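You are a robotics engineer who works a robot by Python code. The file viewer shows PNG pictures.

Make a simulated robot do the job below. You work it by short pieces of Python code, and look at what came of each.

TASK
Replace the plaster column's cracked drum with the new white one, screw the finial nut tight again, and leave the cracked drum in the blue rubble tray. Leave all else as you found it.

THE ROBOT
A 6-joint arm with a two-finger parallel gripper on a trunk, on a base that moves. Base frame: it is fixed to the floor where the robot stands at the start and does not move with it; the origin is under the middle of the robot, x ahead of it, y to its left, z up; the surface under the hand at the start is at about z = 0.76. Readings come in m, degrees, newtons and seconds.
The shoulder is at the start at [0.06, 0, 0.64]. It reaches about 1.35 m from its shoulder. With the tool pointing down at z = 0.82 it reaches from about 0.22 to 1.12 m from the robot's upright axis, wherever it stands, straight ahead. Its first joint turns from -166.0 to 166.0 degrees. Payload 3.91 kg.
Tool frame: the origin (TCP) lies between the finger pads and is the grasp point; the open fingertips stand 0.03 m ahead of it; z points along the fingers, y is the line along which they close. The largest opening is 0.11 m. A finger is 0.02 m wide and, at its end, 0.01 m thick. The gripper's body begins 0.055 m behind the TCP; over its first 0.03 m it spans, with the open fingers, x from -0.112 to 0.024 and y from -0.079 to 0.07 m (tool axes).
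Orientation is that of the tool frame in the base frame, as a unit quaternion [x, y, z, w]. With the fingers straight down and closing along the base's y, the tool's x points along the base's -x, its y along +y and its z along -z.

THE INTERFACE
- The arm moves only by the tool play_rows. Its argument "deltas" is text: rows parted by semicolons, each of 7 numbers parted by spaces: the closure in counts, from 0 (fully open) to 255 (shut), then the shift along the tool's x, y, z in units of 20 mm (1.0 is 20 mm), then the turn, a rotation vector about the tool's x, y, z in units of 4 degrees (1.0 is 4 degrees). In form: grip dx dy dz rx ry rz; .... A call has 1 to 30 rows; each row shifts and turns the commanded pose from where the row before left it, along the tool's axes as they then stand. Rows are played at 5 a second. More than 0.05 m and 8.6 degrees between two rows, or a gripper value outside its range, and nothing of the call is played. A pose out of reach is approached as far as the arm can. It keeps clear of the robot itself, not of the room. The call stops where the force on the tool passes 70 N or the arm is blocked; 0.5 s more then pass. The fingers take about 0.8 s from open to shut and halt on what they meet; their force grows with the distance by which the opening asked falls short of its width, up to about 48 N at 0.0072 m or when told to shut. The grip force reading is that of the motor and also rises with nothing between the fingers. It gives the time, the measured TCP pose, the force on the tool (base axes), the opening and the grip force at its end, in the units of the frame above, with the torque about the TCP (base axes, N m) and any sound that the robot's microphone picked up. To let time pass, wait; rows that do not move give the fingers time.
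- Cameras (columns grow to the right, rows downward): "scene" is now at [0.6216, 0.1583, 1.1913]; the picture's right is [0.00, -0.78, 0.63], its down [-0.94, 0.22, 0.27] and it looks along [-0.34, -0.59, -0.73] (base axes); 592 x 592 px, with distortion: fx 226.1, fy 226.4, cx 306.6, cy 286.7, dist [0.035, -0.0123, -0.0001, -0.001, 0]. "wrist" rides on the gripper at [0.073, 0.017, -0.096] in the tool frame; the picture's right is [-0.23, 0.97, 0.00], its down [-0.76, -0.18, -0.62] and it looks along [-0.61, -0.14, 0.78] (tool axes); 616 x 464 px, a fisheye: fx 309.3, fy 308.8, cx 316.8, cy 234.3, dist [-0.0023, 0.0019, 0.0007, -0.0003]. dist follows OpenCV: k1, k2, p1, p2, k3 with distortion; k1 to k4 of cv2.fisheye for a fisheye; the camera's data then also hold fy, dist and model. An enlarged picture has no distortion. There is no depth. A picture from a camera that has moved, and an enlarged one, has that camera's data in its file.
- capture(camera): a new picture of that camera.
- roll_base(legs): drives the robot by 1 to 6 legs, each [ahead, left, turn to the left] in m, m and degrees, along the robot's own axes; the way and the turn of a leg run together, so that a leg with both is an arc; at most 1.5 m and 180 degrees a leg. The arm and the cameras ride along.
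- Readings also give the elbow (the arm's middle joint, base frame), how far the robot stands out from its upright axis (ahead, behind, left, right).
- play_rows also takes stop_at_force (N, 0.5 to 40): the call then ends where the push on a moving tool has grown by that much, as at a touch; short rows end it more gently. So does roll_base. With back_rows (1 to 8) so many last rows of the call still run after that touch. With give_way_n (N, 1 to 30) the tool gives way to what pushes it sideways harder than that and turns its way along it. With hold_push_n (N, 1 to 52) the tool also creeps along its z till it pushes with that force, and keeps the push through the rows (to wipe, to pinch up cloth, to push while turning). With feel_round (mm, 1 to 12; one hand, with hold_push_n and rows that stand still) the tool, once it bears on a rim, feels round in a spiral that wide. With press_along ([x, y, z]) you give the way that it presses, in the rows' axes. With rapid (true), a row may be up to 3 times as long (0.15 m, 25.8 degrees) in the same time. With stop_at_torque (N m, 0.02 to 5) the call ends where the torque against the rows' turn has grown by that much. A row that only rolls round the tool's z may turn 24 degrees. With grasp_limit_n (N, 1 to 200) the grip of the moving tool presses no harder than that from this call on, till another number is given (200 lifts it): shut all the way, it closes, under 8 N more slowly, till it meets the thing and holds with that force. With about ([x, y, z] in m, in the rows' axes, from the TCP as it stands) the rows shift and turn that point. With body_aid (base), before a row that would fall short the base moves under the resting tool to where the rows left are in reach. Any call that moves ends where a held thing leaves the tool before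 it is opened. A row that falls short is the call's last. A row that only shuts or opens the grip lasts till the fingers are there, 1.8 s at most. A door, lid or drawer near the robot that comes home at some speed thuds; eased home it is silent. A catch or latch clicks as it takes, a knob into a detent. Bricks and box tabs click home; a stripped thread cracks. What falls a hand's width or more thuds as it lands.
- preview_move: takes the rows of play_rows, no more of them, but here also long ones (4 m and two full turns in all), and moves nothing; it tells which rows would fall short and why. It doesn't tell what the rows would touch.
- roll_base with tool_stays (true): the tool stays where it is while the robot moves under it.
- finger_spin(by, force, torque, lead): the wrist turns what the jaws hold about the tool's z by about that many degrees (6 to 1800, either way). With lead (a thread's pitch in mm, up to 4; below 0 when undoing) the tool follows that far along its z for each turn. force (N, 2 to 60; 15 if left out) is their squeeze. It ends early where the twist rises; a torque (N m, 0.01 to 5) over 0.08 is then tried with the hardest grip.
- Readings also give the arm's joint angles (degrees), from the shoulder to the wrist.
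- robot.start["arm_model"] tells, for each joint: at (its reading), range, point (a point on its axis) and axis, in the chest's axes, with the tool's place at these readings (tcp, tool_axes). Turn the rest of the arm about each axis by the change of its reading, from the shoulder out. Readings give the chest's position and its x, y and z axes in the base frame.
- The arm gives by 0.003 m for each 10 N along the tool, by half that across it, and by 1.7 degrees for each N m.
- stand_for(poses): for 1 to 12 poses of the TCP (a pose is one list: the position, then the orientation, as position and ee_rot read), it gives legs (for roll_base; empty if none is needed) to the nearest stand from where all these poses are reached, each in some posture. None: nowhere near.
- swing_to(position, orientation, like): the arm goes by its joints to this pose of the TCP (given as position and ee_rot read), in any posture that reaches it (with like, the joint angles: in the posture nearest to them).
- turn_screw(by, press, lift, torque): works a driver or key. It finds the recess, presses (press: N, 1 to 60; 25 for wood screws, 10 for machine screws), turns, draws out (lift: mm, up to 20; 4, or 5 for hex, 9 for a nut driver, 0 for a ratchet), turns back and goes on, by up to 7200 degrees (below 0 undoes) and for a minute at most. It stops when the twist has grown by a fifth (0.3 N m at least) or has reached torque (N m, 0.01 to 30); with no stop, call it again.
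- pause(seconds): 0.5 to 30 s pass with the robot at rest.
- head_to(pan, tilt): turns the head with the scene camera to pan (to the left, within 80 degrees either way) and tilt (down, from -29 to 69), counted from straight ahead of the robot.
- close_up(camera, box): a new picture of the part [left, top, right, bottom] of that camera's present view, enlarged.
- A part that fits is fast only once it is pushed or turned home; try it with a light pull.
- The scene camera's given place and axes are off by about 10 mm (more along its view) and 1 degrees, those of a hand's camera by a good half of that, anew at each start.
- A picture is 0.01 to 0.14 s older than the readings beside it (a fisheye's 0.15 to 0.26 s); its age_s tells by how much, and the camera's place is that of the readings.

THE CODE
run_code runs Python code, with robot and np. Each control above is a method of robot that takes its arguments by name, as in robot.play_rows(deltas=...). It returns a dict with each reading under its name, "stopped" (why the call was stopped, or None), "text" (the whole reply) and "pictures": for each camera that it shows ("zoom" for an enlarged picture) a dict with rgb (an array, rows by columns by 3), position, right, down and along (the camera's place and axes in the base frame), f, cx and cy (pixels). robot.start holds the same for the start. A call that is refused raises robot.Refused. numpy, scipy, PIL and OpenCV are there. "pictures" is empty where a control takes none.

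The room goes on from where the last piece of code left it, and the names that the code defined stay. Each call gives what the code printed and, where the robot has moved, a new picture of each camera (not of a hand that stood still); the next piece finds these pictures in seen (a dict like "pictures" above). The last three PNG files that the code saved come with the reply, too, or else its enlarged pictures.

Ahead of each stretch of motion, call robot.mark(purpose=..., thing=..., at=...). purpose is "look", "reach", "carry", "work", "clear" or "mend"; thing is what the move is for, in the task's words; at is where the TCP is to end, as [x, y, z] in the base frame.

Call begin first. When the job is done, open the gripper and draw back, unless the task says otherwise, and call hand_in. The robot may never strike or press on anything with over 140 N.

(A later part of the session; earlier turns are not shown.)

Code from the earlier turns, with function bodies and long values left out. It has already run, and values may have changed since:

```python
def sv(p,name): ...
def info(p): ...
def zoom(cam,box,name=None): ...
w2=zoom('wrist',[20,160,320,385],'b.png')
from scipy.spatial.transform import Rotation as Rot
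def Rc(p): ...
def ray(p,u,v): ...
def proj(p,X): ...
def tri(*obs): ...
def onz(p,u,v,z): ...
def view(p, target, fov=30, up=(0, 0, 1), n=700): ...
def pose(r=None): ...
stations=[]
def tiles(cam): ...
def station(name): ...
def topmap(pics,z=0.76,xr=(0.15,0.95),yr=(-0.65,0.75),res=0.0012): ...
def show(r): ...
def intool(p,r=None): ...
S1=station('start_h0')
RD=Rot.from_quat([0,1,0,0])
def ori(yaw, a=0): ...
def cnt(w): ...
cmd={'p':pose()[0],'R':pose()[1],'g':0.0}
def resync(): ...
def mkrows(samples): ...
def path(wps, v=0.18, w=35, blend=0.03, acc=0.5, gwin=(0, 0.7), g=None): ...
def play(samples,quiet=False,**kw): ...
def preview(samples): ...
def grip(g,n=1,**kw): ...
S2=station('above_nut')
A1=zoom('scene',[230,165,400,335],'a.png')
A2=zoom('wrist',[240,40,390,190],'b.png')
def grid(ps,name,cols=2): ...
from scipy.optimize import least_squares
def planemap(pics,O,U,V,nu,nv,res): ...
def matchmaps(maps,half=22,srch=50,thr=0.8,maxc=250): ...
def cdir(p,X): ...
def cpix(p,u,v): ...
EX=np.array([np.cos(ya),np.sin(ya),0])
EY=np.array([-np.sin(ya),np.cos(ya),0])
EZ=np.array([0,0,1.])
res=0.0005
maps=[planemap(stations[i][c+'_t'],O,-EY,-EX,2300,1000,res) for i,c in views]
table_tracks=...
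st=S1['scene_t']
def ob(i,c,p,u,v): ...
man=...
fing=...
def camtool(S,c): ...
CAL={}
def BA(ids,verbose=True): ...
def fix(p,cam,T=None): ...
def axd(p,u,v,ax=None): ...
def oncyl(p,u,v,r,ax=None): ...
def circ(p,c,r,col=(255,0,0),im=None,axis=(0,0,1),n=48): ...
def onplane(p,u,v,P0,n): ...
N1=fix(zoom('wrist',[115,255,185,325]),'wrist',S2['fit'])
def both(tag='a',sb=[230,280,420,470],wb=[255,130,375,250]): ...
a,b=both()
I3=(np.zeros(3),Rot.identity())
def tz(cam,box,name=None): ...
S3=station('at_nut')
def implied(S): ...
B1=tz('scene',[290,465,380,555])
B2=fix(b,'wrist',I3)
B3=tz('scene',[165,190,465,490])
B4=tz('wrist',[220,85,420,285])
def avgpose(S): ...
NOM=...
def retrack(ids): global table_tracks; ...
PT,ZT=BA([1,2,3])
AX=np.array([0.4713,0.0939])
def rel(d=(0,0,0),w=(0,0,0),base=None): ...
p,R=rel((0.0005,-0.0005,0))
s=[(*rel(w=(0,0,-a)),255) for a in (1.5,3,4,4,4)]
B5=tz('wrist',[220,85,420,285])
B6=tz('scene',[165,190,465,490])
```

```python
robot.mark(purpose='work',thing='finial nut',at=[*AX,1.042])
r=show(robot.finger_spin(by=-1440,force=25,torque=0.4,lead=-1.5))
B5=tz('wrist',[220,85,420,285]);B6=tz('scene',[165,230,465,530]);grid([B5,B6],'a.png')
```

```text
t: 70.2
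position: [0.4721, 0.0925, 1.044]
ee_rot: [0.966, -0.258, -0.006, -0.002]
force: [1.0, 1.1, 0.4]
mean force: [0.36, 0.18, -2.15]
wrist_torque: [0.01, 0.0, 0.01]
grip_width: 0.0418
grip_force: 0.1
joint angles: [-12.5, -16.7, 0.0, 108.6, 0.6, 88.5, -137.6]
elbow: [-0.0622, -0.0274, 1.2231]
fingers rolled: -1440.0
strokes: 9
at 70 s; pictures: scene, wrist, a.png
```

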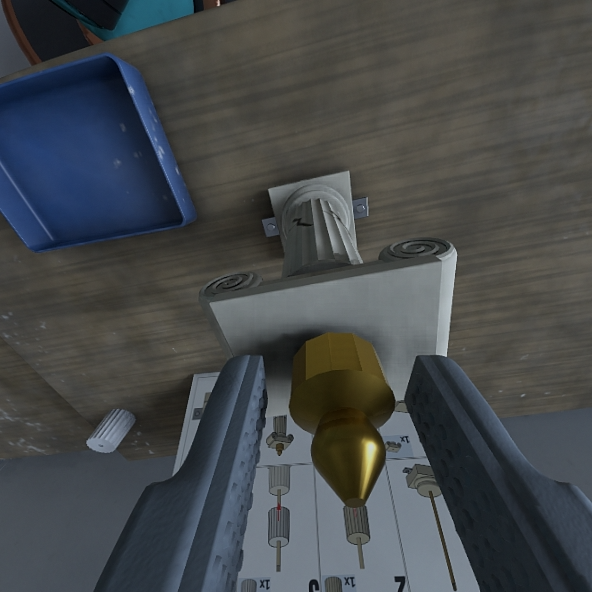

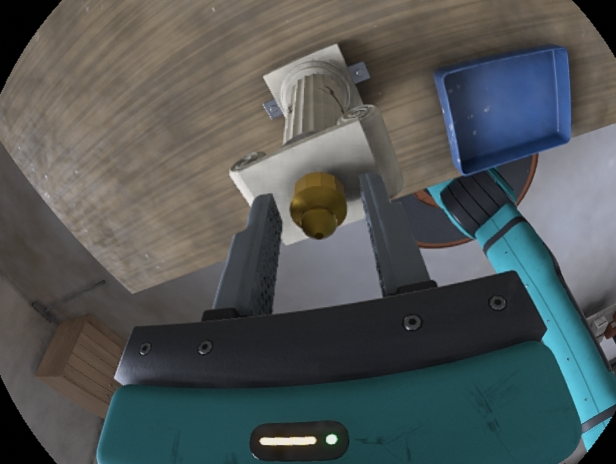

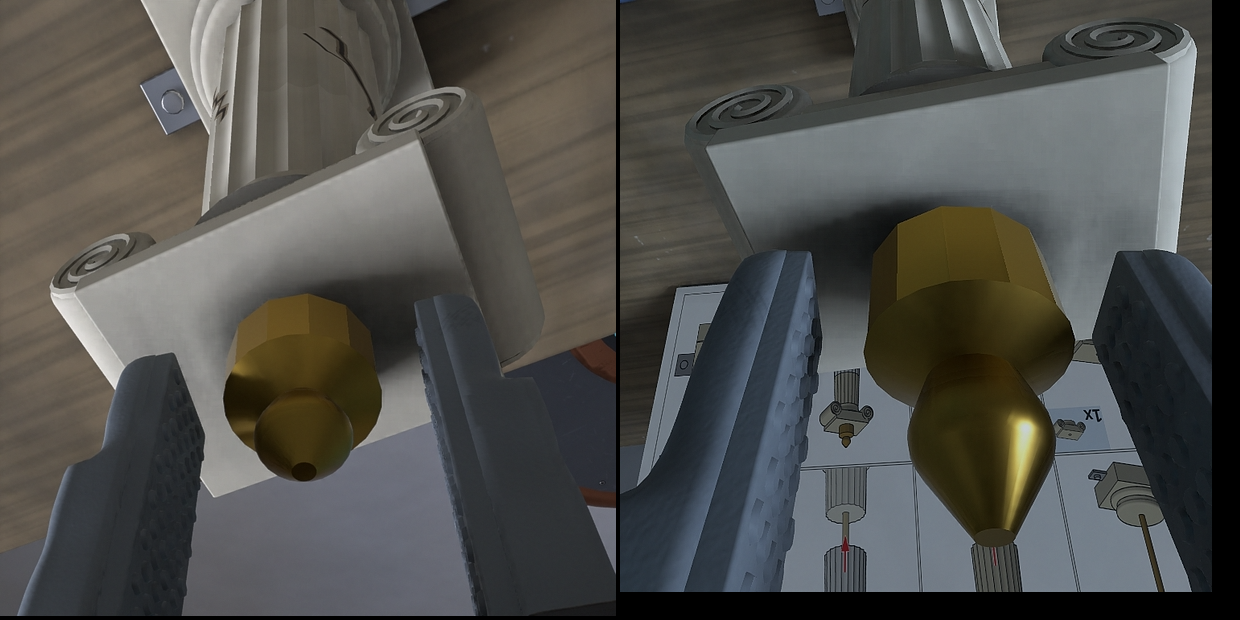

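```python
print(r['text'])
S4=station('after_spin')
print(intool(S4['scene'])); print(intool(S4['wrist'])); print(NOM['scene'][0],NOM['scene'][1].as_matrix().T.round(4))
print(implied(S4))
b=fix(B5,'wrist'); print('tip',axd(b,304,471)); print([onz(b,u,v,1.004) for u,v in((77,293),(419,139),(215,496))])
C1=zoom('scene',[70,390,150,470]); C2=zoom('scene',[240,400,480,592]); C3=zoom('scene',[270,180,380,290])
grid([C1,C2,C3],'a.png')
```

```text
t: 70.2
position: [0.4721, 0.0925, 1.044]
ee_rot: [0.966, -0.258, -0.006, -0.002]
force: [1.0, 1.1, 0.4]
mean force: [0.36, 0.18, -2.15]
wrist_torque: [0.01, 0.0, 0.01]
grip_width: 0.0418
grip_force: 0.1
joint angles: [-12.5, -16.7, 0.0, 108.6, 0.6, 88.5, -137.6]
elbow: [-0.0622, -0.0274, 1.2231]
robot x, y, heading: [-0.0012, 0.0003, -0.1]
stands out: [0.553, 0.305, 0.305, 0.305]
chest position: [0.0605, 0.0007, 0.6399]
chest axes: [[1.0, 0.0, -0.0016], [0.0, 1.0, -0.0002], [0.0016, 0.0002, 1.0]]
head pan, tilt: [0.0, 28.0]
fingers rolled: -1440.0
strokes: 9
{'pos': array([-0.0581, -0.0004, -0.0245]), 'right': array([ 6.0e-04, -1.0e+00, -1.5e-03]), 'down': array([ 0.8833,  0.0013, -0.4688]), 'along': array([ 0.4688, -0.0011,  0.8834])}
{'pos': array([ 0.0731,  0.0179, -0.096 ]), 'right': array([-2.272e-01,  9.738e-01,  7.000e-04]), 'down': array([-0.7622, -0.1774, -0.6227]), 'along': array([-0.6062, -0.1422,  0.7825])}
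[-5.80185391e-02  2.79666448e-05 -2.51827249e-02] [[-6.000e-04 -1.000e+00 -1.000e-04]
 [ 8.830e-01 -5.000e-04 -4.693e-01]
 [ 4.693e-01 -3.000e-04  8.830e-01]]
[[0.4721 0.0925 1.044 ]
 [0.4722 0.0929 1.0433]
 [0.4722 0.0907 1.0432]]
tip (0.0004, 1.0408)
[array([0.508 , 0.1152, 1.004 ]), array([0.4868, 0.0525, 1.004 ]), array([0.4566, 0.1331, 1.004 ])]
at 70 s; pictures: a.png
```

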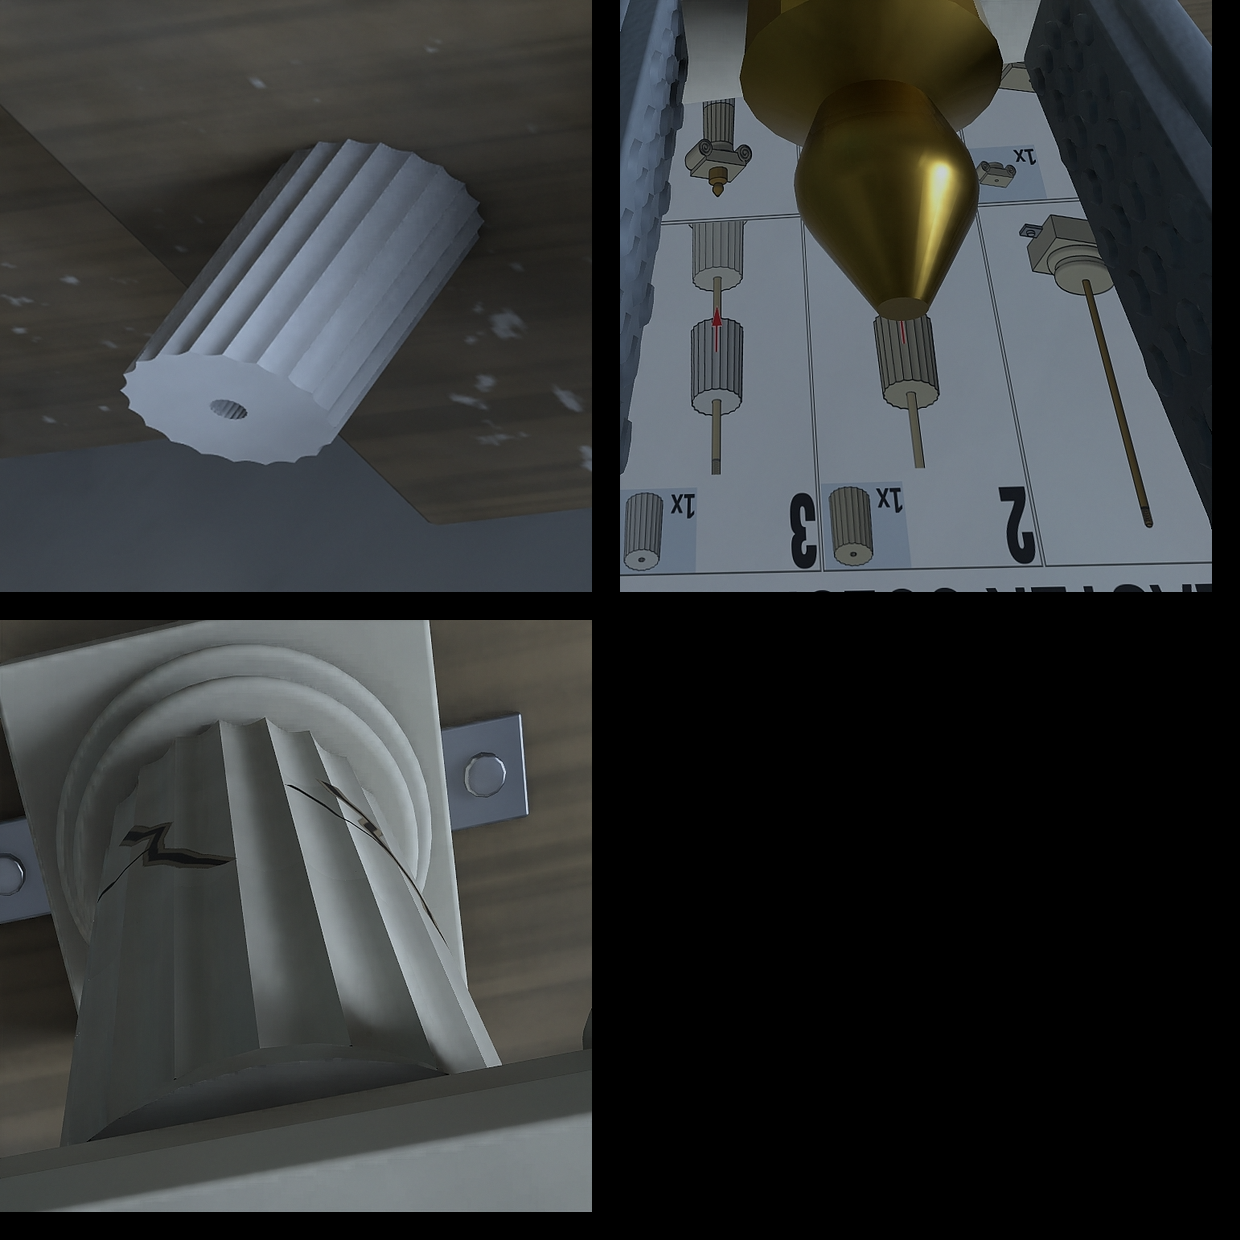

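```python
D1=zoom('scene',[210,335,310,435]);D2=zoom('scene',[375,335,475,435]);D3=zoom('wrist',[230,180,310,260]);D4=zoom('wrist',[335,160,415,240])
grid([D1,D2,D3,D4],'a.png')
for p,c in((D3,'wrist'),(D4,'wrist'),(D1,'scene'),(D2,'scene')):
    print(c,proj(fix(p,c,I3),[[sx*0.0094,sy*(0.0418/2+0.0003),0.03] for sy in(-1,1) for sx in(-1,1)]).round(0).tolist())
```

```text
wrist [[420.0, 333.0], [336.0, 110.0], [1013.0, 215.0], [972.0, -25.0]]
wrist [[-371.0, 486.0], [-453.0, 269.0], [207.0, 372.0], [167.0, 137.0]]
scene [[1144.0, 84.0], [1076.0, 352.0], [228.0, 86.0], [275.0, 351.0]]
scene [[171.0, 84.0], [102.0, 354.0], [-750.0, 86.0], [-704.0, 353.0]]
at 70 s; pictures: a.png
```

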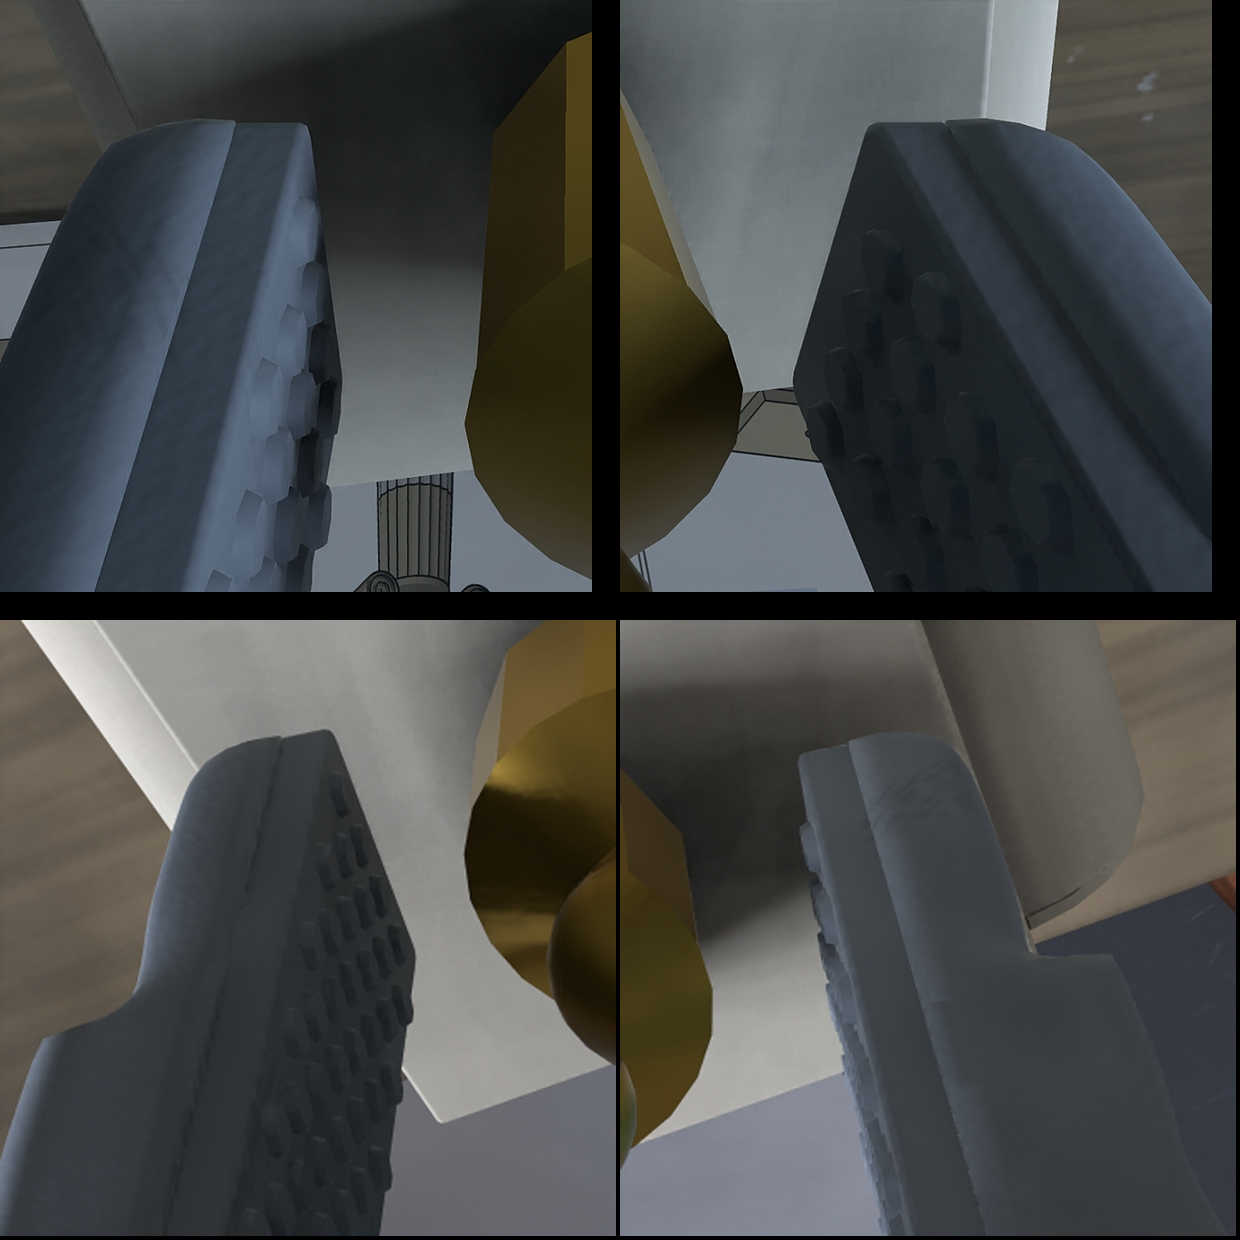

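```python
avgpose(S4)
for S in stations: S['ck']={'scene':'scene0','wrist':'wrist'}
S4['ck']['scene']='scene'
fing=[(('scene0' if f[0]=='scene' else f[0]),)+f[1:] for f in fing]
fing+=[('scene',cpix(D1,307,124),-1,1,.0418),('scene',cpix(D1,344,385),1,1,.0418),('scene',cpix(D2,250,123),-1,-1,.0418),('scene',cpix(D2,171,383),1,-1,.0418),
('wrist',cpix(D3,332,108),1,-1,.0418),('wrist',cpix(D3,417,335),-1,-1,.0418),('wrist',cpix(D4,177,135),1,1,.0418)]
NOM['scene0']=NOM['scene']; CAL['scene0']=CAL['scene']
man['ab++']+=[ob(4,'wrist',B5,77,293)]; man['ab+-']+=[ob(4,'wrist',B5,418,140)]; man['ab-+']+=[ob(4,'wrist',D3,441,502),ob(4,'scene',B6,549,66)]; man['ab--']+=[ob(4,'scene',B6,87,148)]
def BA(ids,verbose=True):
    keys=sorted({k for i in ids for k in stations[i]['ck'].values()}); nk=len(keys)
    MM={n:[o for o in t if o[0] in ids] for n,t in man.items()}; MM={n:t for n,t in MM.items() if len(t)>1}
    names=list(MM); TT=[]
    for t in table_tracks:
        t=[o for o in t if o[0] in ids]
        if len(t)<3: continue
        i,c,d=t[0]; p=stations[i][c]; D=Rc(p)@d; X=p['position']+D*(0.762-p['position'][2])/D[2]
        a,b=X@EX,X@EY
        if np.hypot(X[0]-0.475,X[1]-0.085)<0.095 or (a<0.41 and -0.17<b<0.12) or a>0.645 or a<0.225 or b<-0.29 or b>0.77: continue
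        TT.append((t,X[:2]))
    X0=[]
    for n in names:
        A=np.zeros((3,3));b=np.zeros(3)
        for i,c,d in MM[n]:
            p=stations[i][c];D=Rc(p)@d;M=np.eye(3)-np.outer(D,D);A+=M;b+=M@p['position']
        X0.append(np.linalg.solve(A,b))
    ns=len(ids); c0=6*nk; k0=c0+6*ns; x0=np.r_[np.zeros(k0),0.762,0.009,0.0003,0.03,np.ravel(X0),np.ravel([x for _,x in TT])]
    ki=lambda i,c:keys.index(stations[i]['ck'][c])
    obs=[(k,ids.index(i),ki(i,c),d,0.002) for k,n in enumerate(names) for i,c,d in MM[n]]+[(len(names)+k,ids.index(i),ki(i,c),d,0.001) for k,(t,_) in enumerate(TT) for i,c,d in t]
    ok,oi,oc=[np.array([o[j] for o in obs],int) for j in range(3)]; od=np.array([o[3] for o in obs]); osg=np.array([o[4] for o in obs])
    def unpack(x):
        C={c:(NOM[c][0]+x[6*j:6*j+3],NOM[c][1]*Rot.from_rotvec(x[6*j+3:6*j+6])) for j,c in enumerate(keys)}
        T=[(stations[i]['pose'][0]+x[c0+6*j:c0+3+6*j],stations[i]['pose'][1]*Rot.from_rotvec(x[c0+3+6*j:c0+6+6*j])) for j,i in enumerate(ids)]
        M=x[k0+4:k0+4+3*len(names)].reshape(-1,3); Q=x[k0+4+3*len(names):].reshape(-1,2)
        return C,T,np.vstack([M,np.c_[Q,np.full(len(Q),x[k0])]])
    def f(x,parts=False):
        C,T,X=unpack(x)
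        CP=np.array([[P+R.apply(C[c][0]) for c in keys] for P,R in T]); CR=np.array([[(R*C[c][1]).as_matrix() for c in keys] for P,R in T])
        v=np.einsum('ni,nij->nj',X[ok]-CP[oi,oc],CR[oi,oc]); v/=np.linalg.norm(v,axis=1)[:,None]
        r1=(v-od)/osg[:,None]; r2=[]; CM={c:C[c][1].as_matrix() for c in keys}
        for c,d,sx,sy,w in fing:
            if c not in C: continue
            v=(np.array([sx*x[k0+1],sy*(w/2+x[k0+2]),x[k0+3]])-C[c][0])@CM[c]; r2.append((v/np.linalg.norm(v)-d)/0.002)
        pr=np.r_[x[:c0]/np.tile([0.01]*3+[0.03]*3,nk),x[c0:k0]/np.tile([0.0005]*3+[0.001]*3,ns),(x[k0+3]-0.03)/0.0007,(x[k0]-0.76)/0.005]
        if parts: return r1,np.array(r2),pr
        n=np.linalg.norm(r1,axis=1)[:,None]; r1=r1/(1+(n/2)**2)**0.3
        return np.r_[r1.ravel(),np.ravel(r2),pr]
    s=least_squares(f,x0,x_scale=0.001,max_nfev=40); C,T,X=unpack(s.x); CAL.update(C)
    sd=np.sqrt(np.diag(np.linalg.pinv(s.jac.T@s.jac)))
    r1,r2,pr=f(s.x,True)
    for j,i in enumerate(ids): stations[i]['fit']=T[j]
    if verbose:
        print('n',len(TT),'med res',np.median(np.linalg.norm(r1,axis=1)),'man',np.linalg.norm(r1[ok<len(names)],axis=1).round(1),'fing',np.linalg.norm(r2,axis=1).round(1))
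        print('obs per view',[[int(((oi==j)&(oc==k)).sum()) for k in range(nk)] for j in range(ns)])
        for j,c in enumerate(keys): print(c,(s.x[6*j:6*j+6]*1000).round(1),'sd',(sd[6*j:6*j+6]*1000).round(1))
        print('pose corr',(s.x[c0:k0]*1000).round(1).reshape(-1,6)); print('zt,h,d,ztip',s.x[k0:k0+4].round(4),sd[k0:k0+4].round(4))
        for k,n in enumerate(names): print(n,X[k].round(4),(sd[k0+4+3*k:k0+7+3*k]*1000).round(1))
    return {n:X[k] for k,n in enumerate(names)},s.x[k0]
np.set_printoptions(suppress=True,linewidth=160)
def fxs(S,c,p): return fix(p,S['ck'][c],S.get('fit',S['pose']))
OM=0.70*EX+0.80*EY+0.761*EZ
def retrack(ids):
    global table_tracks,maps
    views=[(i,c) for i in ids for c in('scene','wrist')]
    maps=[planemap([fxs(stations[i],c,p) for p in stations[i][c+'_t']],OM,-EY,-EX,2300,1000,res) for i,c in views]
    trk=matchmaps(maps,srch=20)
    table_tracks=[[(views[k][0],views[k][1],cdir(fxs(stations[views[k][0]],views[k][1],stations[views[k][0]][views[k][1]]),OM-EY*u*res-EX*v*res)) for k,(u,v) in t.items()] for t in trk]
BA([1,2,3,4],False); retrack([1,2,3,4])
man['newhole']=[ob(4,'scene',C1,229,409),ob(2,'wrist',N1,300,356),ob(1,'wrist',w2,161,201)]
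man['tip2']=[ob(4,'scene',C2,284,308),ob(4,'wrist',B5,304,471)]
PT,ZT=BA([1,2,3,4])
print(S4['fit'][0],S4['fit'][1].as_matrix().round(4))
```

```text
n 147 med res 0.3362011336832757 man [0.5 1.3 0.8 0.8 0.9 3.3 0.1 0.3 0.3 0.9 2.8 1.7 0.4 0.8 1.9 0.3 0.7 0.9 1.9 0.3 0.5 0.3 2.5 0.9 1.3 0.3 0.9 0.4 0.3 1.1 0.5 1.1 0.4 0.8 0.3 0.3 0.7 0.9 0.7
 0.2 0.1 0.4 0.4 0.  0.1] fing [1.1 1.  2.8 1.9 0.5 1.2 0.6 2.  1.7 4.1 1.5 1.3 1.4 0.8 0.1 0.8 1.  0.3 0.5 1.2]
obs per view [[0, 64, 101], [0, 98, 118], [0, 84, 81], [50, 0, 119]]
scene [  1.3   8.3   7.9  -3.1 -10.2   5.8] sd [0.2 0.1 0.7 0.9 0.9 1.4]
scene0 [  3.5   4.6   7.8  -5.3 -10.1   5.9] sd [0.2 0.1 0.7 0.7 1.  1.3]
wrist [ 9.3  1.1 -4.6 -3.8  2.9  6.3] sd [0.3 0.2 0.8 0.7 1.  1.3]
pose corr [[ 0.3 -0.2  0.  -0.   0.1 -0. ]
 [ 0.2  0.1 -0.7  0.  -0.2 -0.5]
 [ 0.  -0.8  0.1  0.3  0.3  0.2]
 [-0.5  0.9  0.5  1.1 -0.5  0.1]]
zt,h,d,ztip [0.7609 0.0095 0.0006 0.03  ] [0.0011 0.0001 0.0001 0.0007]
tip [0.4715 0.0934 1.0368] [0.3 0.3 0.7]
ab++ [0.5081 0.1157 1.0042] [0.3 0.4 0.8]
ab+- [0.4866 0.0533 1.0041] [0.3 0.4 0.8]
ab-+ [0.4563 0.134  1.004 ] [0.3 0.3 0.8]
ab-- [0.4345 0.0705 1.0038] [0.3 0.4 0.8]
sc+ [0.4899 0.1479 0.7677] [0.5 0.5 1.8]
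sc- [0.4522 0.0394 0.7671] [0.6 0.6 2.4]
newhole [ 0.6209 -0.4503  0.8159] [2.8 7.9 4.4]
tip2 [0.4712 0.0934 1.0421] [0.4 0.3 0.8]
[0.47162089 0.09288716 1.04403038] [[ 0.8663 -0.4994 -0.0102]
 [-0.4993 -0.8664  0.0091]
 [-0.0133 -0.0028 -0.9999]]
at 70 s; pictures: none, as the robot has not moved
```

```python
AX=np.array([0.4713,0.0934])
cmd['p'],cmd['R']=S4['fit']; cmd['g']=cnt(0.0418)
def yawof(R):
    x=R.apply([0,1,0]); return np.degrees(np.arctan2(-x[0],x[1]))
def rollrows(p,y0,y1,g,step=22):
    n=int(np.ceil(abs(y1-y0)/step))+1; w=np.ones(n); w[0]=w[-1]=0.5; ys=y0+(y1-y0)*np.cumsum(w)/w.sum()
    return [(np.array(p,float),ori(y),g) for y in ys]
y0=yawof(cmd['R']); print(y0)
p=np.array([*AX,1.0412])
robot.mark(purpose='work',thing='finial nut',at=[*AX,1.045])
s=[(p,ori(y0-6),cmd['g'])]+rollrows(p,y0-6,-30,cmd['g'])
play(s)
a,b=both(); grid([robot.capture(camera='scene')['pictures']['scene'],b],'a.png'); print(axd(b,323,559))
```

```text
150.0412496167883
t: 72.7
position: [0.4719, 0.0931, 1.039]
ee_rot: [0.259, 0.966, 0.003, 0.0]
force: [0.3, 0.3, 0.2]
wrist_torque: [-0.01, -0.02, 0.0]
grip_width: 0.0418
grip_force: 0.0
joint angles: [-12.8, -16.9, 0.0, 109.1, 0.2, 87.7, 42.7]
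elbow: [-0.0631, -0.0282, 1.2208]
joints allow a turn about the tool's z of: [130.0, -210.0]
err mm [ 0.6 -0.3 -2.2] deg [ 0.33 -0.09 -0.02]
(0.0006, 1.0404)
at 73 s; pictures: scene, wrist, a.png
```

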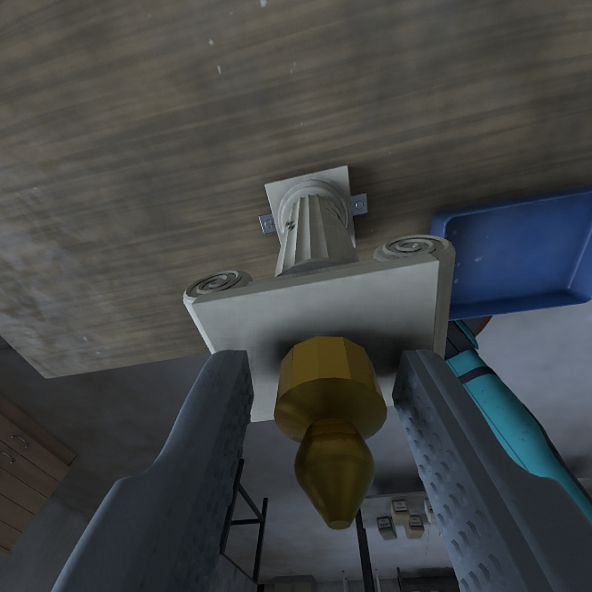

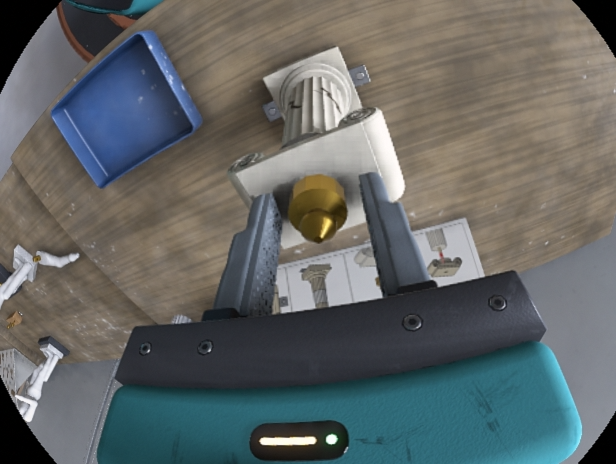

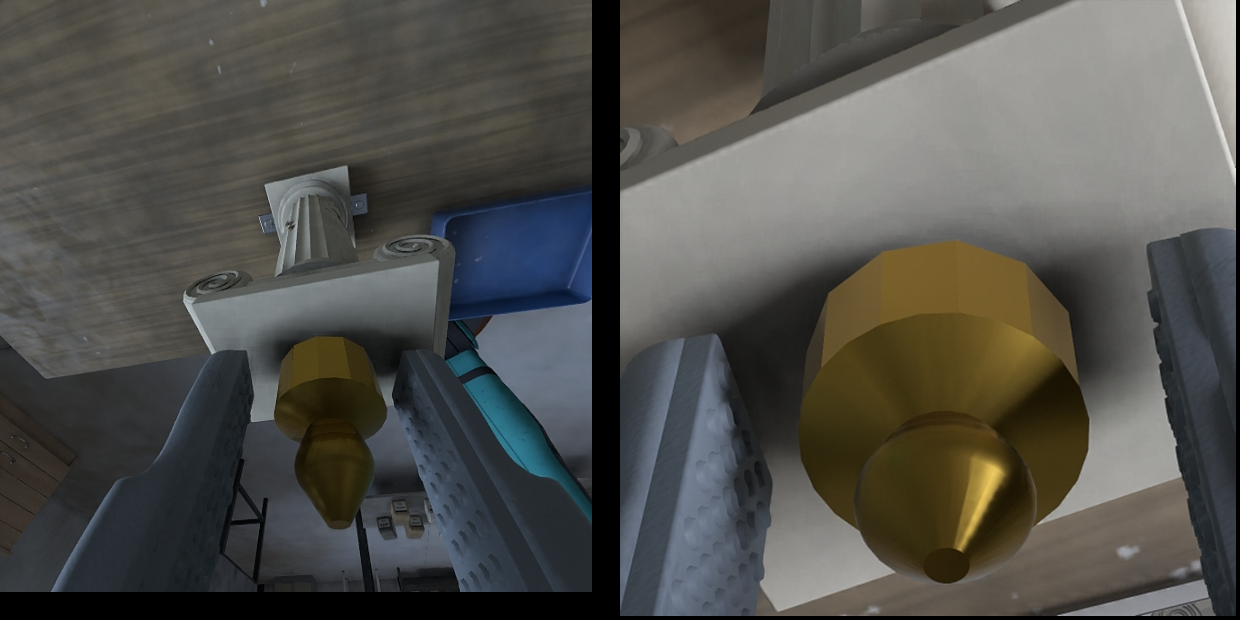

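```python
r=show(robot.finger_spin(by=-1080,force=25,torque=0.4,lead=-1.3))
B5=tz('wrist',[220,85,420,285]);B6=zoom('scene',[165,230,465,530]);grid([B5,B6],'a.png')
```

```text
t: 80.5
position: [0.4722, 0.0926, 1.0452]
ee_rot: [0.985, -0.174, 0.001, 0.002]
force: [-0.5, -0.4, -0.9]
wrist_torque: [0.03, -0.02, -0.01]
grip_width: 0.0271
grip_force: 23.4
joint angles: [-12.9, -16.9, 0.0, 108.6, -0.2, 88.4, -147.0]
elbow: [-0.066, -0.0295, 1.2223]
fingers rolled: -190.0
strokes: 2
stopped: it has come off its thread and is still held
at 80 s; pictures: scene, wrist, a.png
```

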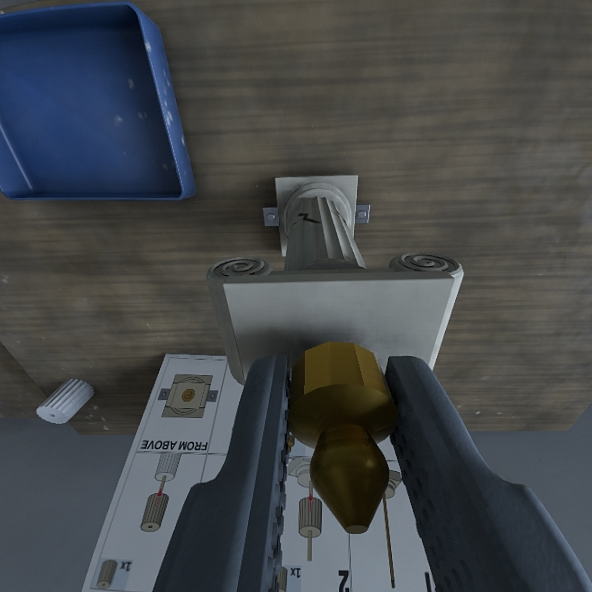

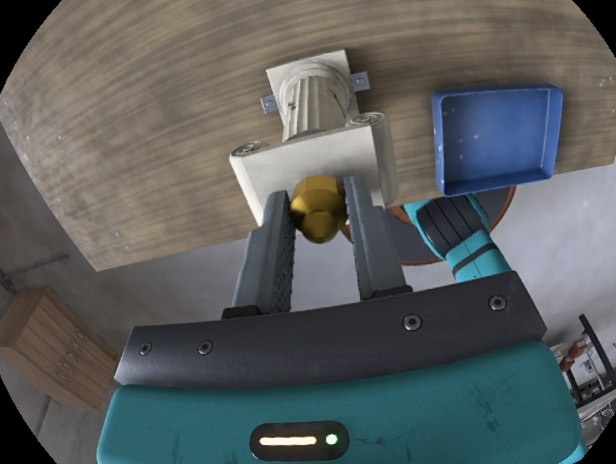

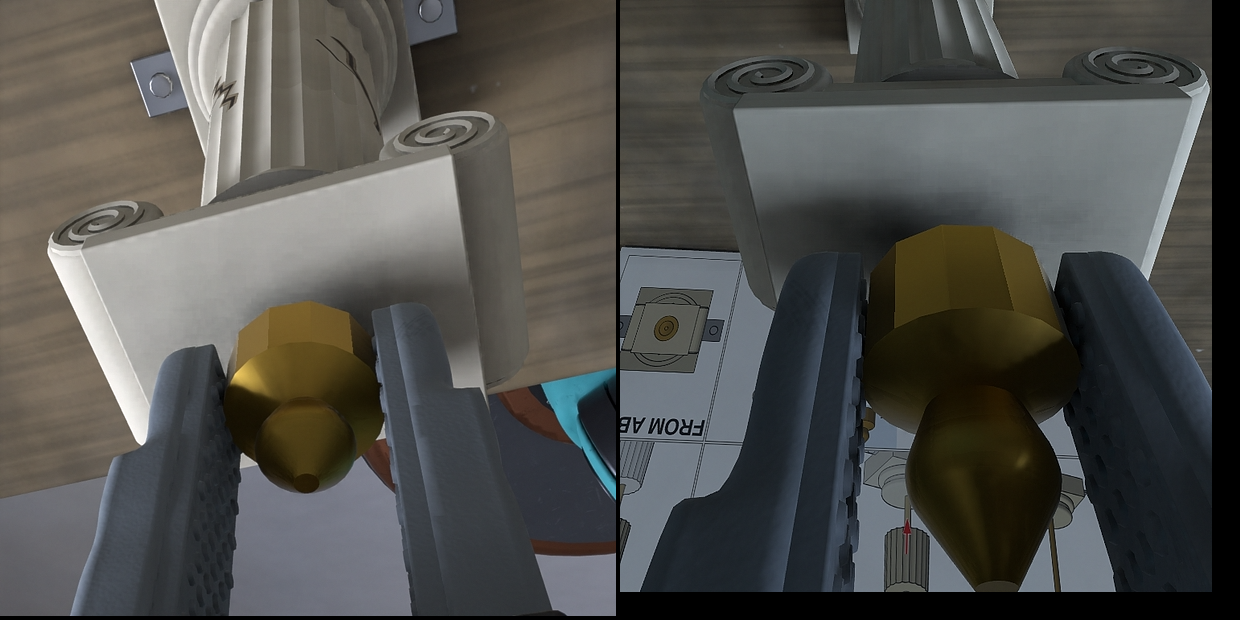

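```python
S5=station('nut_off'); avgpose(S5)
import inspect
for S in stations: S['ck']={'scene':'scene','wrist':'wrist'}
fst=[2]*7+[1]*6+[4]*7
fing=[(('scene' if f[0].startswith('scene') else 'wrist'),)+f[1:5]+(fst[k],) for k,f in enumerate(fing)]
WOFF={'scene':np.zeros(3),'wrist':np.zeros(3)}
def BA(ids,verbose=True):
    keys=['scene','wrist']; nk=2
    MM={n:[o for o in t if o[0] in ids] for n,t in man.items()}; MM={n:t for n,t in MM.items() if len(t)>1}
    names=list(MM); TT=[]
    for t in table_tracks:
        t=[o for o in t if o[0] in ids]
        if len(t)<3: continue
        i,c,d=t[0]; p=stations[i][c]; D=Rc(p)@d; X=p['position']+D*(0.762-p['position'][2])/D[2]
        a,b=X@EX,X@EY
        if np.hypot(X[0]-0.475,X[1]-0.085)<0.095 or (a<0.41 and -0.17<b<0.12) or a>0.645 or a<0.225 or b<-0.29 or b>0.77: continue
        TT.append((t,X[:2]))
    X0=[]
    for n in names:
        A=np.zeros((3,3));b=np.zeros(3)
        for i,c,d in MM[n]:
            p=stations[i][c];D=Rc(p)@d;M=np.eye(3)-np.outer(D,D);A+=M;b+=M@p['position']
        X0.append(np.linalg.solve(A,b))
    ns=len(ids); c0=18; k0=c0+6*ns; x0=np.r_[np.zeros(k0),0.762,0.009,0.0003,0.03,np.ravel(X0),np.ravel([x for _,x in TT])]
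    obs=[(k,ids.index(i),keys.index(c),d,0.002) for k,n in enumerate(names) for i,c,d in MM[n]]+[(len(names)+k,ids.index(i),keys.index(c),d,0.001) for k,(t,_) in enumerate(TT) for i,c,d in t]
    ok,oi,oc=[np.array([o[j] for o in obs],int) for j in range(3)]; od=np.array([o[3] for o in obs]); osg=np.array([o[4] for o in obs])
    def unpack(x):
        C={c:(NOM[c][0]+x[6*j:6*j+3],NOM[c][1]*Rot.from_rotvec(x[6*j+3:6*j+6])) for j,c in enumerate(keys)}
        W={'scene':x[12:15],'wrist':x[15:18]}
        T=[(stations[i]['pose'][0]+x[c0+6*j:c0+3+6*j],stations[i]['pose'][1]*Rot.from_rotvec(x[c0+3+6*j:c0+6+6*j])) for j,i in enumerate(ids)]
        M=x[k0+4:k0+4+3*len(names)].reshape(-1,3); Q=x[k0+4+3*len(names):].reshape(-1,2)
        return C,W,T,np.vstack([M,np.c_[Q,np.full(len(Q),x[k0])]])
    def f(x,parts=False):
        C,W,T,X=unpack(x); TM=[R.as_matrix() for P,R in T]; CM={c:C[c][1].as_matrix() for c in keys}
        CP=np.array([[P+M@C[c][0]+W[c] for c in keys] for (P,R),M in zip(T,TM)]); CR=np.array([[M@CM[c] for c in keys] for M in TM])
        v=np.einsum('ni,nij->nj',X[ok]-CP[oi,oc],CR[oi,oc]); v/=np.linalg.norm(v,axis=1)[:,None]
        r1=(v-od)/osg[:,None]; r2=[]
        for c,d,sx,sy,w,i in fing:
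            v=(np.array([sx*x[k0+1],sy*(w/2+x[k0+2]),x[k0+3]])-C[c][0]-W[c]@TM[ids.index(i)])@CM[c]; r2.append((v/np.linalg.norm(v)-d)/0.002)
        pr=np.r_[x[:12]/np.tile([0.01]*3+[0.03]*3,nk),x[12:18]/0.002,x[c0:k0]/np.tile([0.0005]*3+[0.001]*3,ns),(x[k0+3]-0.03)/0.0007,(x[k0]-0.76)/0.005]
        if parts: return r1,np.array(r2),pr
        n=np.linalg.norm(r1,axis=1)[:,None]; r1=r1/(1+(n/2)**2)**0.3
        return np.r_[r1.ravel(),np.ravel(r2),pr]
    s=least_squares(f,x0,x_scale=0.001,max_nfev=40); C,W,T,X=unpack(s.x); CAL.update(C); WOFF.update(W)
    sd=np.sqrt(np.diag(np.linalg.pinv(s.jac.T@s.jac)))
    r1,r2,pr=f(s.x,True)
    for j,i in enumerate(ids): stations[i]['fit']=T[j]
    if verbose:
        print('n',len(TT),'med res',np.median(np.linalg.norm(r1,axis=1)),'man',np.linalg.norm(r1[ok<len(names)],axis=1).round(1),'fing',np.linalg.norm(r2,axis=1).round(1))
        print('obs per view',[[int(((oi==j)&(oc==k)).sum()) for k in range(nk)] for j in range(ns)])
        for j,c in enumerate(keys+['W']): print(c,(s.x[6*j:6*j+6]*1000).round(1),'sd',(sd[6*j:6*j+6]*1000).round(1))
        print('pose corr',(s.x[c0:k0]*1000).round(1).reshape(-1,6)); print('zt,h,d,ztip',s.x[k0:k0+4].round(4),sd[k0:k0+4].round(4))
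        for k,n in enumerate(names): print(n,X[k].round(4),(sd[k0+4+3*k:k0+7+3*k]*1000).round(1))
    return {n:X[k] for k,n in enumerate(names)},s.x[k0]
def fix(p,cam,T=None):
    P,R=T or pose(); q=dict(p); M=(R*CAL[cam][1]).as_matrix()
    W=WOFF[cam] if T is not I3 else pose()[1].inv().apply(WOFF[cam])
    q.update(position=P+R.apply(CAL[cam][0])+W,right=M[:,0],down=M[:,1],along=M[:,2]); return q
BA([1,2,3,4],False); retrack([1,2,3,4,5]); PT,ZT=BA([1,2,3,4,5])
print(S5['fit'][0],S5['fit'][1].as_matrix().round(4))
E1=tz('scene',[300,470,400,570]); grid([E1,B5],'a.png')
print('nut tip in tool',tri((fix(S5['scene'],'scene',I3),357,529),(fix(B5,'wrist',I3),305,483)))
```

```text
n 163 med res 0.2648342894713658 man [0.6 0.9 1.6 0.3 0.6 2.6 0.2 0.5 0.3 1.  2.2 1.3 0.4 0.4 0.6 0.8 0.4 0.8 1.6 0.3 1.3 0.1 2.3 0.4 1.2 0.3 0.5 0.4 0.3 1.7 0.4 1.1 0.4 0.7 0.1 0.1 0.6 0.8 0.5
 0.5 0.1 0.3 0.4 0.  0.1] fing [1.5 0.6 1.2 0.4 0.6 1.7 0.6 0.4 0.6 2.  0.5 1.7 0.9 1.1 0.7 1.2 1.  0.6 0.3 1. ]
obs per view [[71, 108], [102, 128], [83, 93], [56, 125], [47, 140]]
scene [ 1.9  6.4  8.4 -4.3 -8.9  4.5] sd [0.2 0.1 2.  0.6 0.9 1.3]
wrist [ 9.5  1.  -6.  -3.9  3.7  4.9] sd [0.2 0.2 2.1 0.5 1.  1.3]
W [-1.9 -1.3  0.8  0.1 -0.  -1.1] sd [0.1 0.1 1.9 0.1 0.1 1.9]
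pose corr [[ 0.5  0.   0.2 -0.4 -0.2 -0.1]
 [ 0.2 -0.1 -0.7 -0.4 -0.1 -0.6]
 [ 0.1 -0.7  0.   0.1  0.8 -0. ]
 [-0.3  0.4  0.1  1.3 -0.5  0.1]
 [-0.5  0.3  0.4 -0.1 -0.4  0.4]]
zt,h,d,ztip [0.7593 0.0095 0.0007 0.03  ] [0.001  0.0001 0.0001 0.0007]
tip [0.4717 0.093  1.0366] [0.3 0.3 0.7]
ab++ [0.5085 0.1155 1.0038] [0.3 0.3 0.8]
ab+- [0.487  0.0527 1.0038] [0.3 0.3 0.8]
ab-+ [0.4563 0.1339 1.0036] [0.3 0.3 0.8]
ab-- [0.4345 0.07   1.0034] [0.3 0.3 0.8]
sc+ [0.4902 0.1477 0.7659] [0.5 0.5 1.8]
sc- [0.4525 0.0386 0.7648] [0.5 0.6 2.4]
newhole [ 0.6225 -0.4515  0.8154] [2.8 7.8 4.4]
tip2 [0.4716 0.0929 1.0418] [0.4 0.3 0.7]
[0.4708541  0.09294813 1.04512899] [[ 0.9388 -0.3444 -0.0009]
 [-0.3444 -0.9388 -0.0037]
 [ 0.0004  0.0038 -1.    ]]
nut tip in tool (array([-0.0001, -0.0001, -0.0016]), [0.0, 0.0])
at 80 s; pictures: a.png
```

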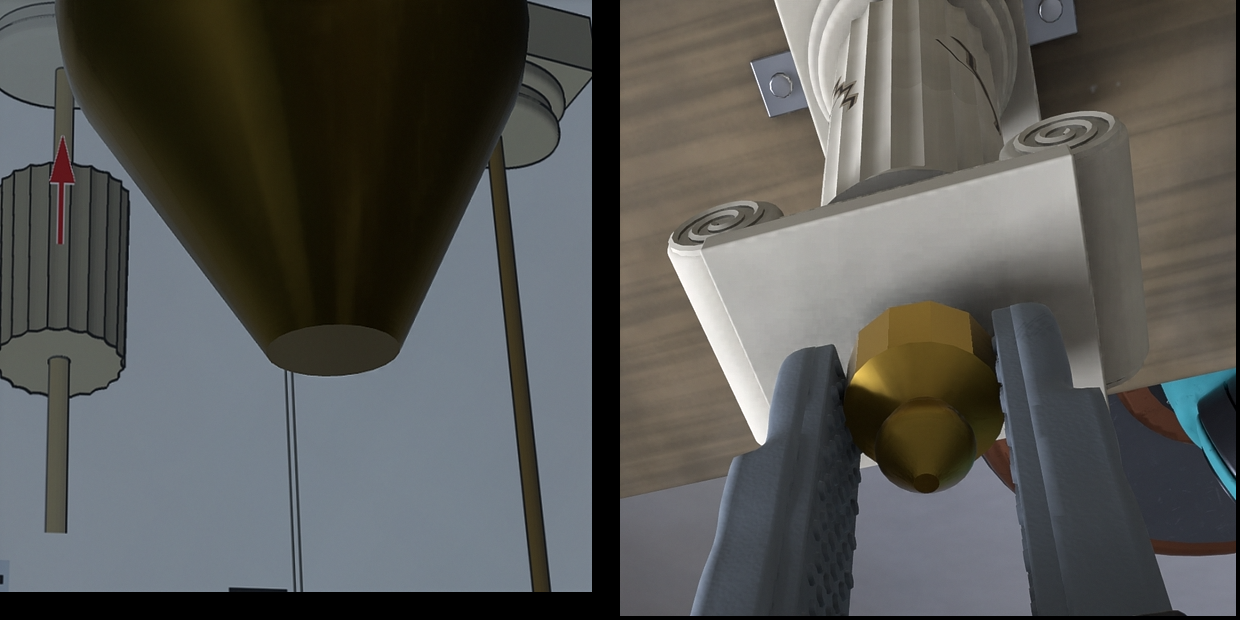

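```python
AX=np.array([0.4716,0.0930]); ZT=0.76
def tb(a,b,z): return a*EX+b*EY+z*EZ
def line(p,R=None,step=0.004,g=None):
    p=np.array(p,float); R=R or cmd['R']; n=max(1,int(np.ceil(np.linalg.norm(p-cmd['p'])/step))); rv=(cmd['R'].inv()*R).as_rotvec()
    return [(cmd['p']+(p-cmd['p'])*k/n,cmd['R']*Rot.from_rotvec(rv*k/n),cmd['g'] if g is None else g) for k in range(1,n+1)]
cmd['p'],cmd['R']=S5['fit']; cmd['g']=255
NUT=tb(0.32,0.43,0.7914)
robot.mark(purpose='carry',thing='finial nut',at=list(NUT))
s=path([(cmd['p']+[0,0,0.025],ori(160),0.05),(tb(0.335,0.40,1.05),ori(120)),(NUT+[0,0,0.10],ori(75)),(NUT+[0,0,0.010],ori(70),0.12)]); preview(s)
r=play(s)
if not r['stopped']:
    r=play(line(cmd['p']-[0,0,0.016],step=0.0016),stop_at_force=3)
```

```text
21 rows; every row is in reach
t: 85.5
position: [0.4428, 0.3054, 0.7996]
ee_rot: [-0.577, 0.817, -0.001, 0.0]
force: [0.8, -1.2, -0.5]
wrist_torque: [0.0, 0.0, -0.02]
grip_width: 0.0266
grip_force: 46.8
joint angles: [-38.5, -5.7, 0.0, 125.0, -0.1, 60.6, -31.8]
elbow: [0.0527, -0.0073, 1.2364]
joints allow a turn about the tool's z of: [200.0, -140.0]
err mm [ 0.2  3.  -1.8] deg [-0.09 -0.07  0.46]
STOPPED stopped in row 10: the force on the tool changed by as much as was asked; the commanded pose now lies on the row's line, as far along as the tool got
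t: 88.0
position: [0.4439, 0.3037, 0.7905]
ee_rot: [-0.577, 0.817, -0.001, 0.0]
force: [0.7, -0.8, 0.5]
wrist_torque: [0.04, -0.03, 0.02]
grip_width: 0.0266
grip_force: 46.9
joint angles: [-38.4, -5.3, 0.0, 125.7, -0.1, 59.4, -31.9]
elbow: [0.0516, -0.0051, 1.2335]
joints allow a turn about the tool's z of: [200.0, -140.0]
stopped in row 10: the force on the tool changed by as much as was asked; the commanded pose now lies on the row's line, as far along as the tool got
err mm [0. 0. 0.] deg [0. 0. 0.]
at 88 s; pictures: scene, wrist
```

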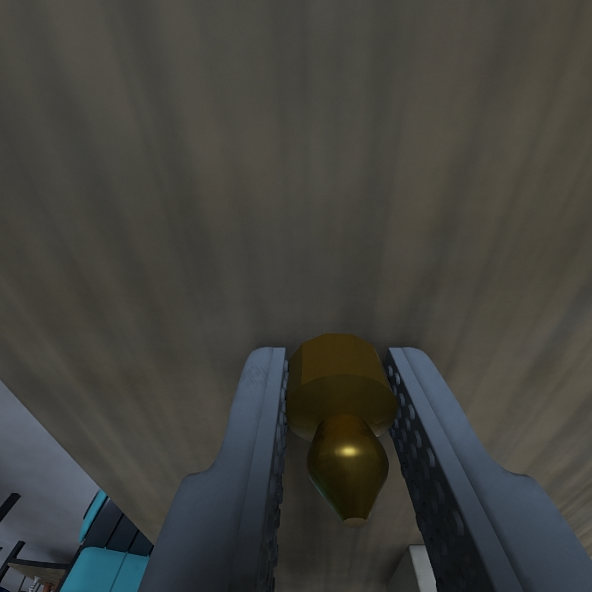

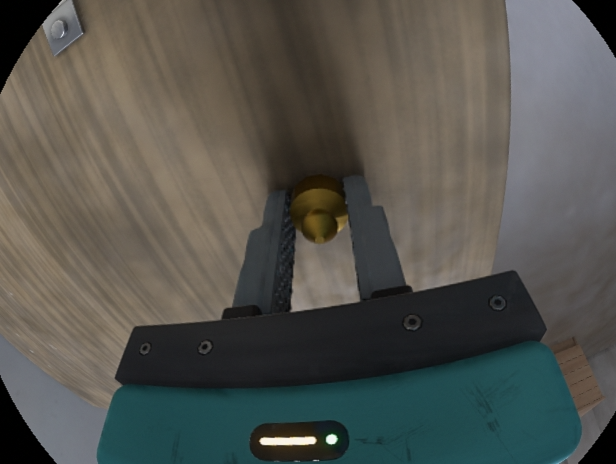

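```python
def here():
    S={'pose':pose()}
    for c in('scene','wrist'): S[c]=robot.capture(camera=c)['pictures'][c]
    avgpose(S); return S['pose']
NUTP=here(); print(NUTP[0],yawof(NUTP[1]))
f=lambda S,c,p:fix(p,c,S['fit'])
C0=np.r_[AX,0]
for o in (((f(S3,'scene',B3),85,213),(f(S2,'scene',A1),92,218),(f(S5,'wrist',B5),100,222),(f(S1,'scene',st[5]),129,270)),
          ((f(S3,'scene',B3),495,114),(f(S2,'scene',A1),503,216),(f(S5,'wrist',B5),447,133),(f(S1,'scene',st[5]),318,333))):
    X,e=tri(*o); print((X-C0)@EX,(X-C0)@EY,X[2],e)
for p,u,v in((f(S2,'scene',A1),45,365),(f(S2,'scene',A1),561,350),(f(S2,'wrist',A2),527,360),(f(S2,'wrist',A2),107,470)):
    o,d=ray(p,u,v); ob_,db=(o-C0)@EY,d@EY
    print([round(ob_+db*(z-o[2])/d[2],4) for z in(0.99,0.995,1.0)])
```

```text
[0.44351546 0.30318609 0.79089121] 70.37396413620505
0.02511049318422133 0.03519251528443477 0.9842 [0.0006, 0.0009, 0.0005, 0.0001]
0.024665079013266693 -0.0350811042766517 0.9833 [0.0011, 0.0013, 0.0003, 0.0004]
[np.float64(0.0455), np.float64(0.0439), np.float64(0.0423)]
[np.float64(-0.0455), np.float64(-0.0436), np.float64(-0.0416)]
[np.float64(0.0457), np.float64(0.0451), np.float64(0.0444)]
[np.float64(-0.0453), np.float64(-0.0439), np.float64(-0.0424)]
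at 88 s; pictures: none, as the robot has not moved
```

```python
cmd['p'],cmd['R']=NUTP
robot.mark(purpose='clear',thing='finial nut',at=list(cmd['p']))
grip(cnt(0.045),quiet=True)
tg=np.array([*AX,1.018])
robot.mark(purpose='reach',thing='capital',at=list(tg))
s=path([(cmd['p']+[0,0,0.05],ori(70.5),0.12),(tb(0.34,0.39,1.075),ori(71)),(tg+[0,0,0.06],ori(71)),(tg,ori(71),0.07)],g=cnt(0.08),gwin=(0.15,0.6)); preview(s)
r=play(s+[s[-1]])
F1=tz('scene',[200,260,480,540]);F2=tz('wrist',[230,100,410,280]);grid([F1,F2],'a.png')
```

```text
err mm [ 0.8  0.3 -0.7] deg [-0.13  0.14  0.09]
21 rows; every row is in reach
t: 93.8
position: [0.4709, 0.0912, 1.0182]
ee_rot: [-0.58, 0.815, 0.001, 0.0]
force: [0.3, -0.8, 0.1]
wrist_torque: [0.0, 0.02, 0.0]
grip_width: 0.0807
grip_force: 0.2
joint angles: [-12.6, -17.1, 0.0, 111.6, 0.2, 85.5, -58.3]
elbow: [-0.0643, -0.0307, 1.2196]
joints allow a turn about the tool's z of: [230.0, -110.0]
err mm [-0.7 -1.8  0.2] deg [ 0.09  0.07 -0.12]
at 94 s; pictures: scene, wrist, a.png
```

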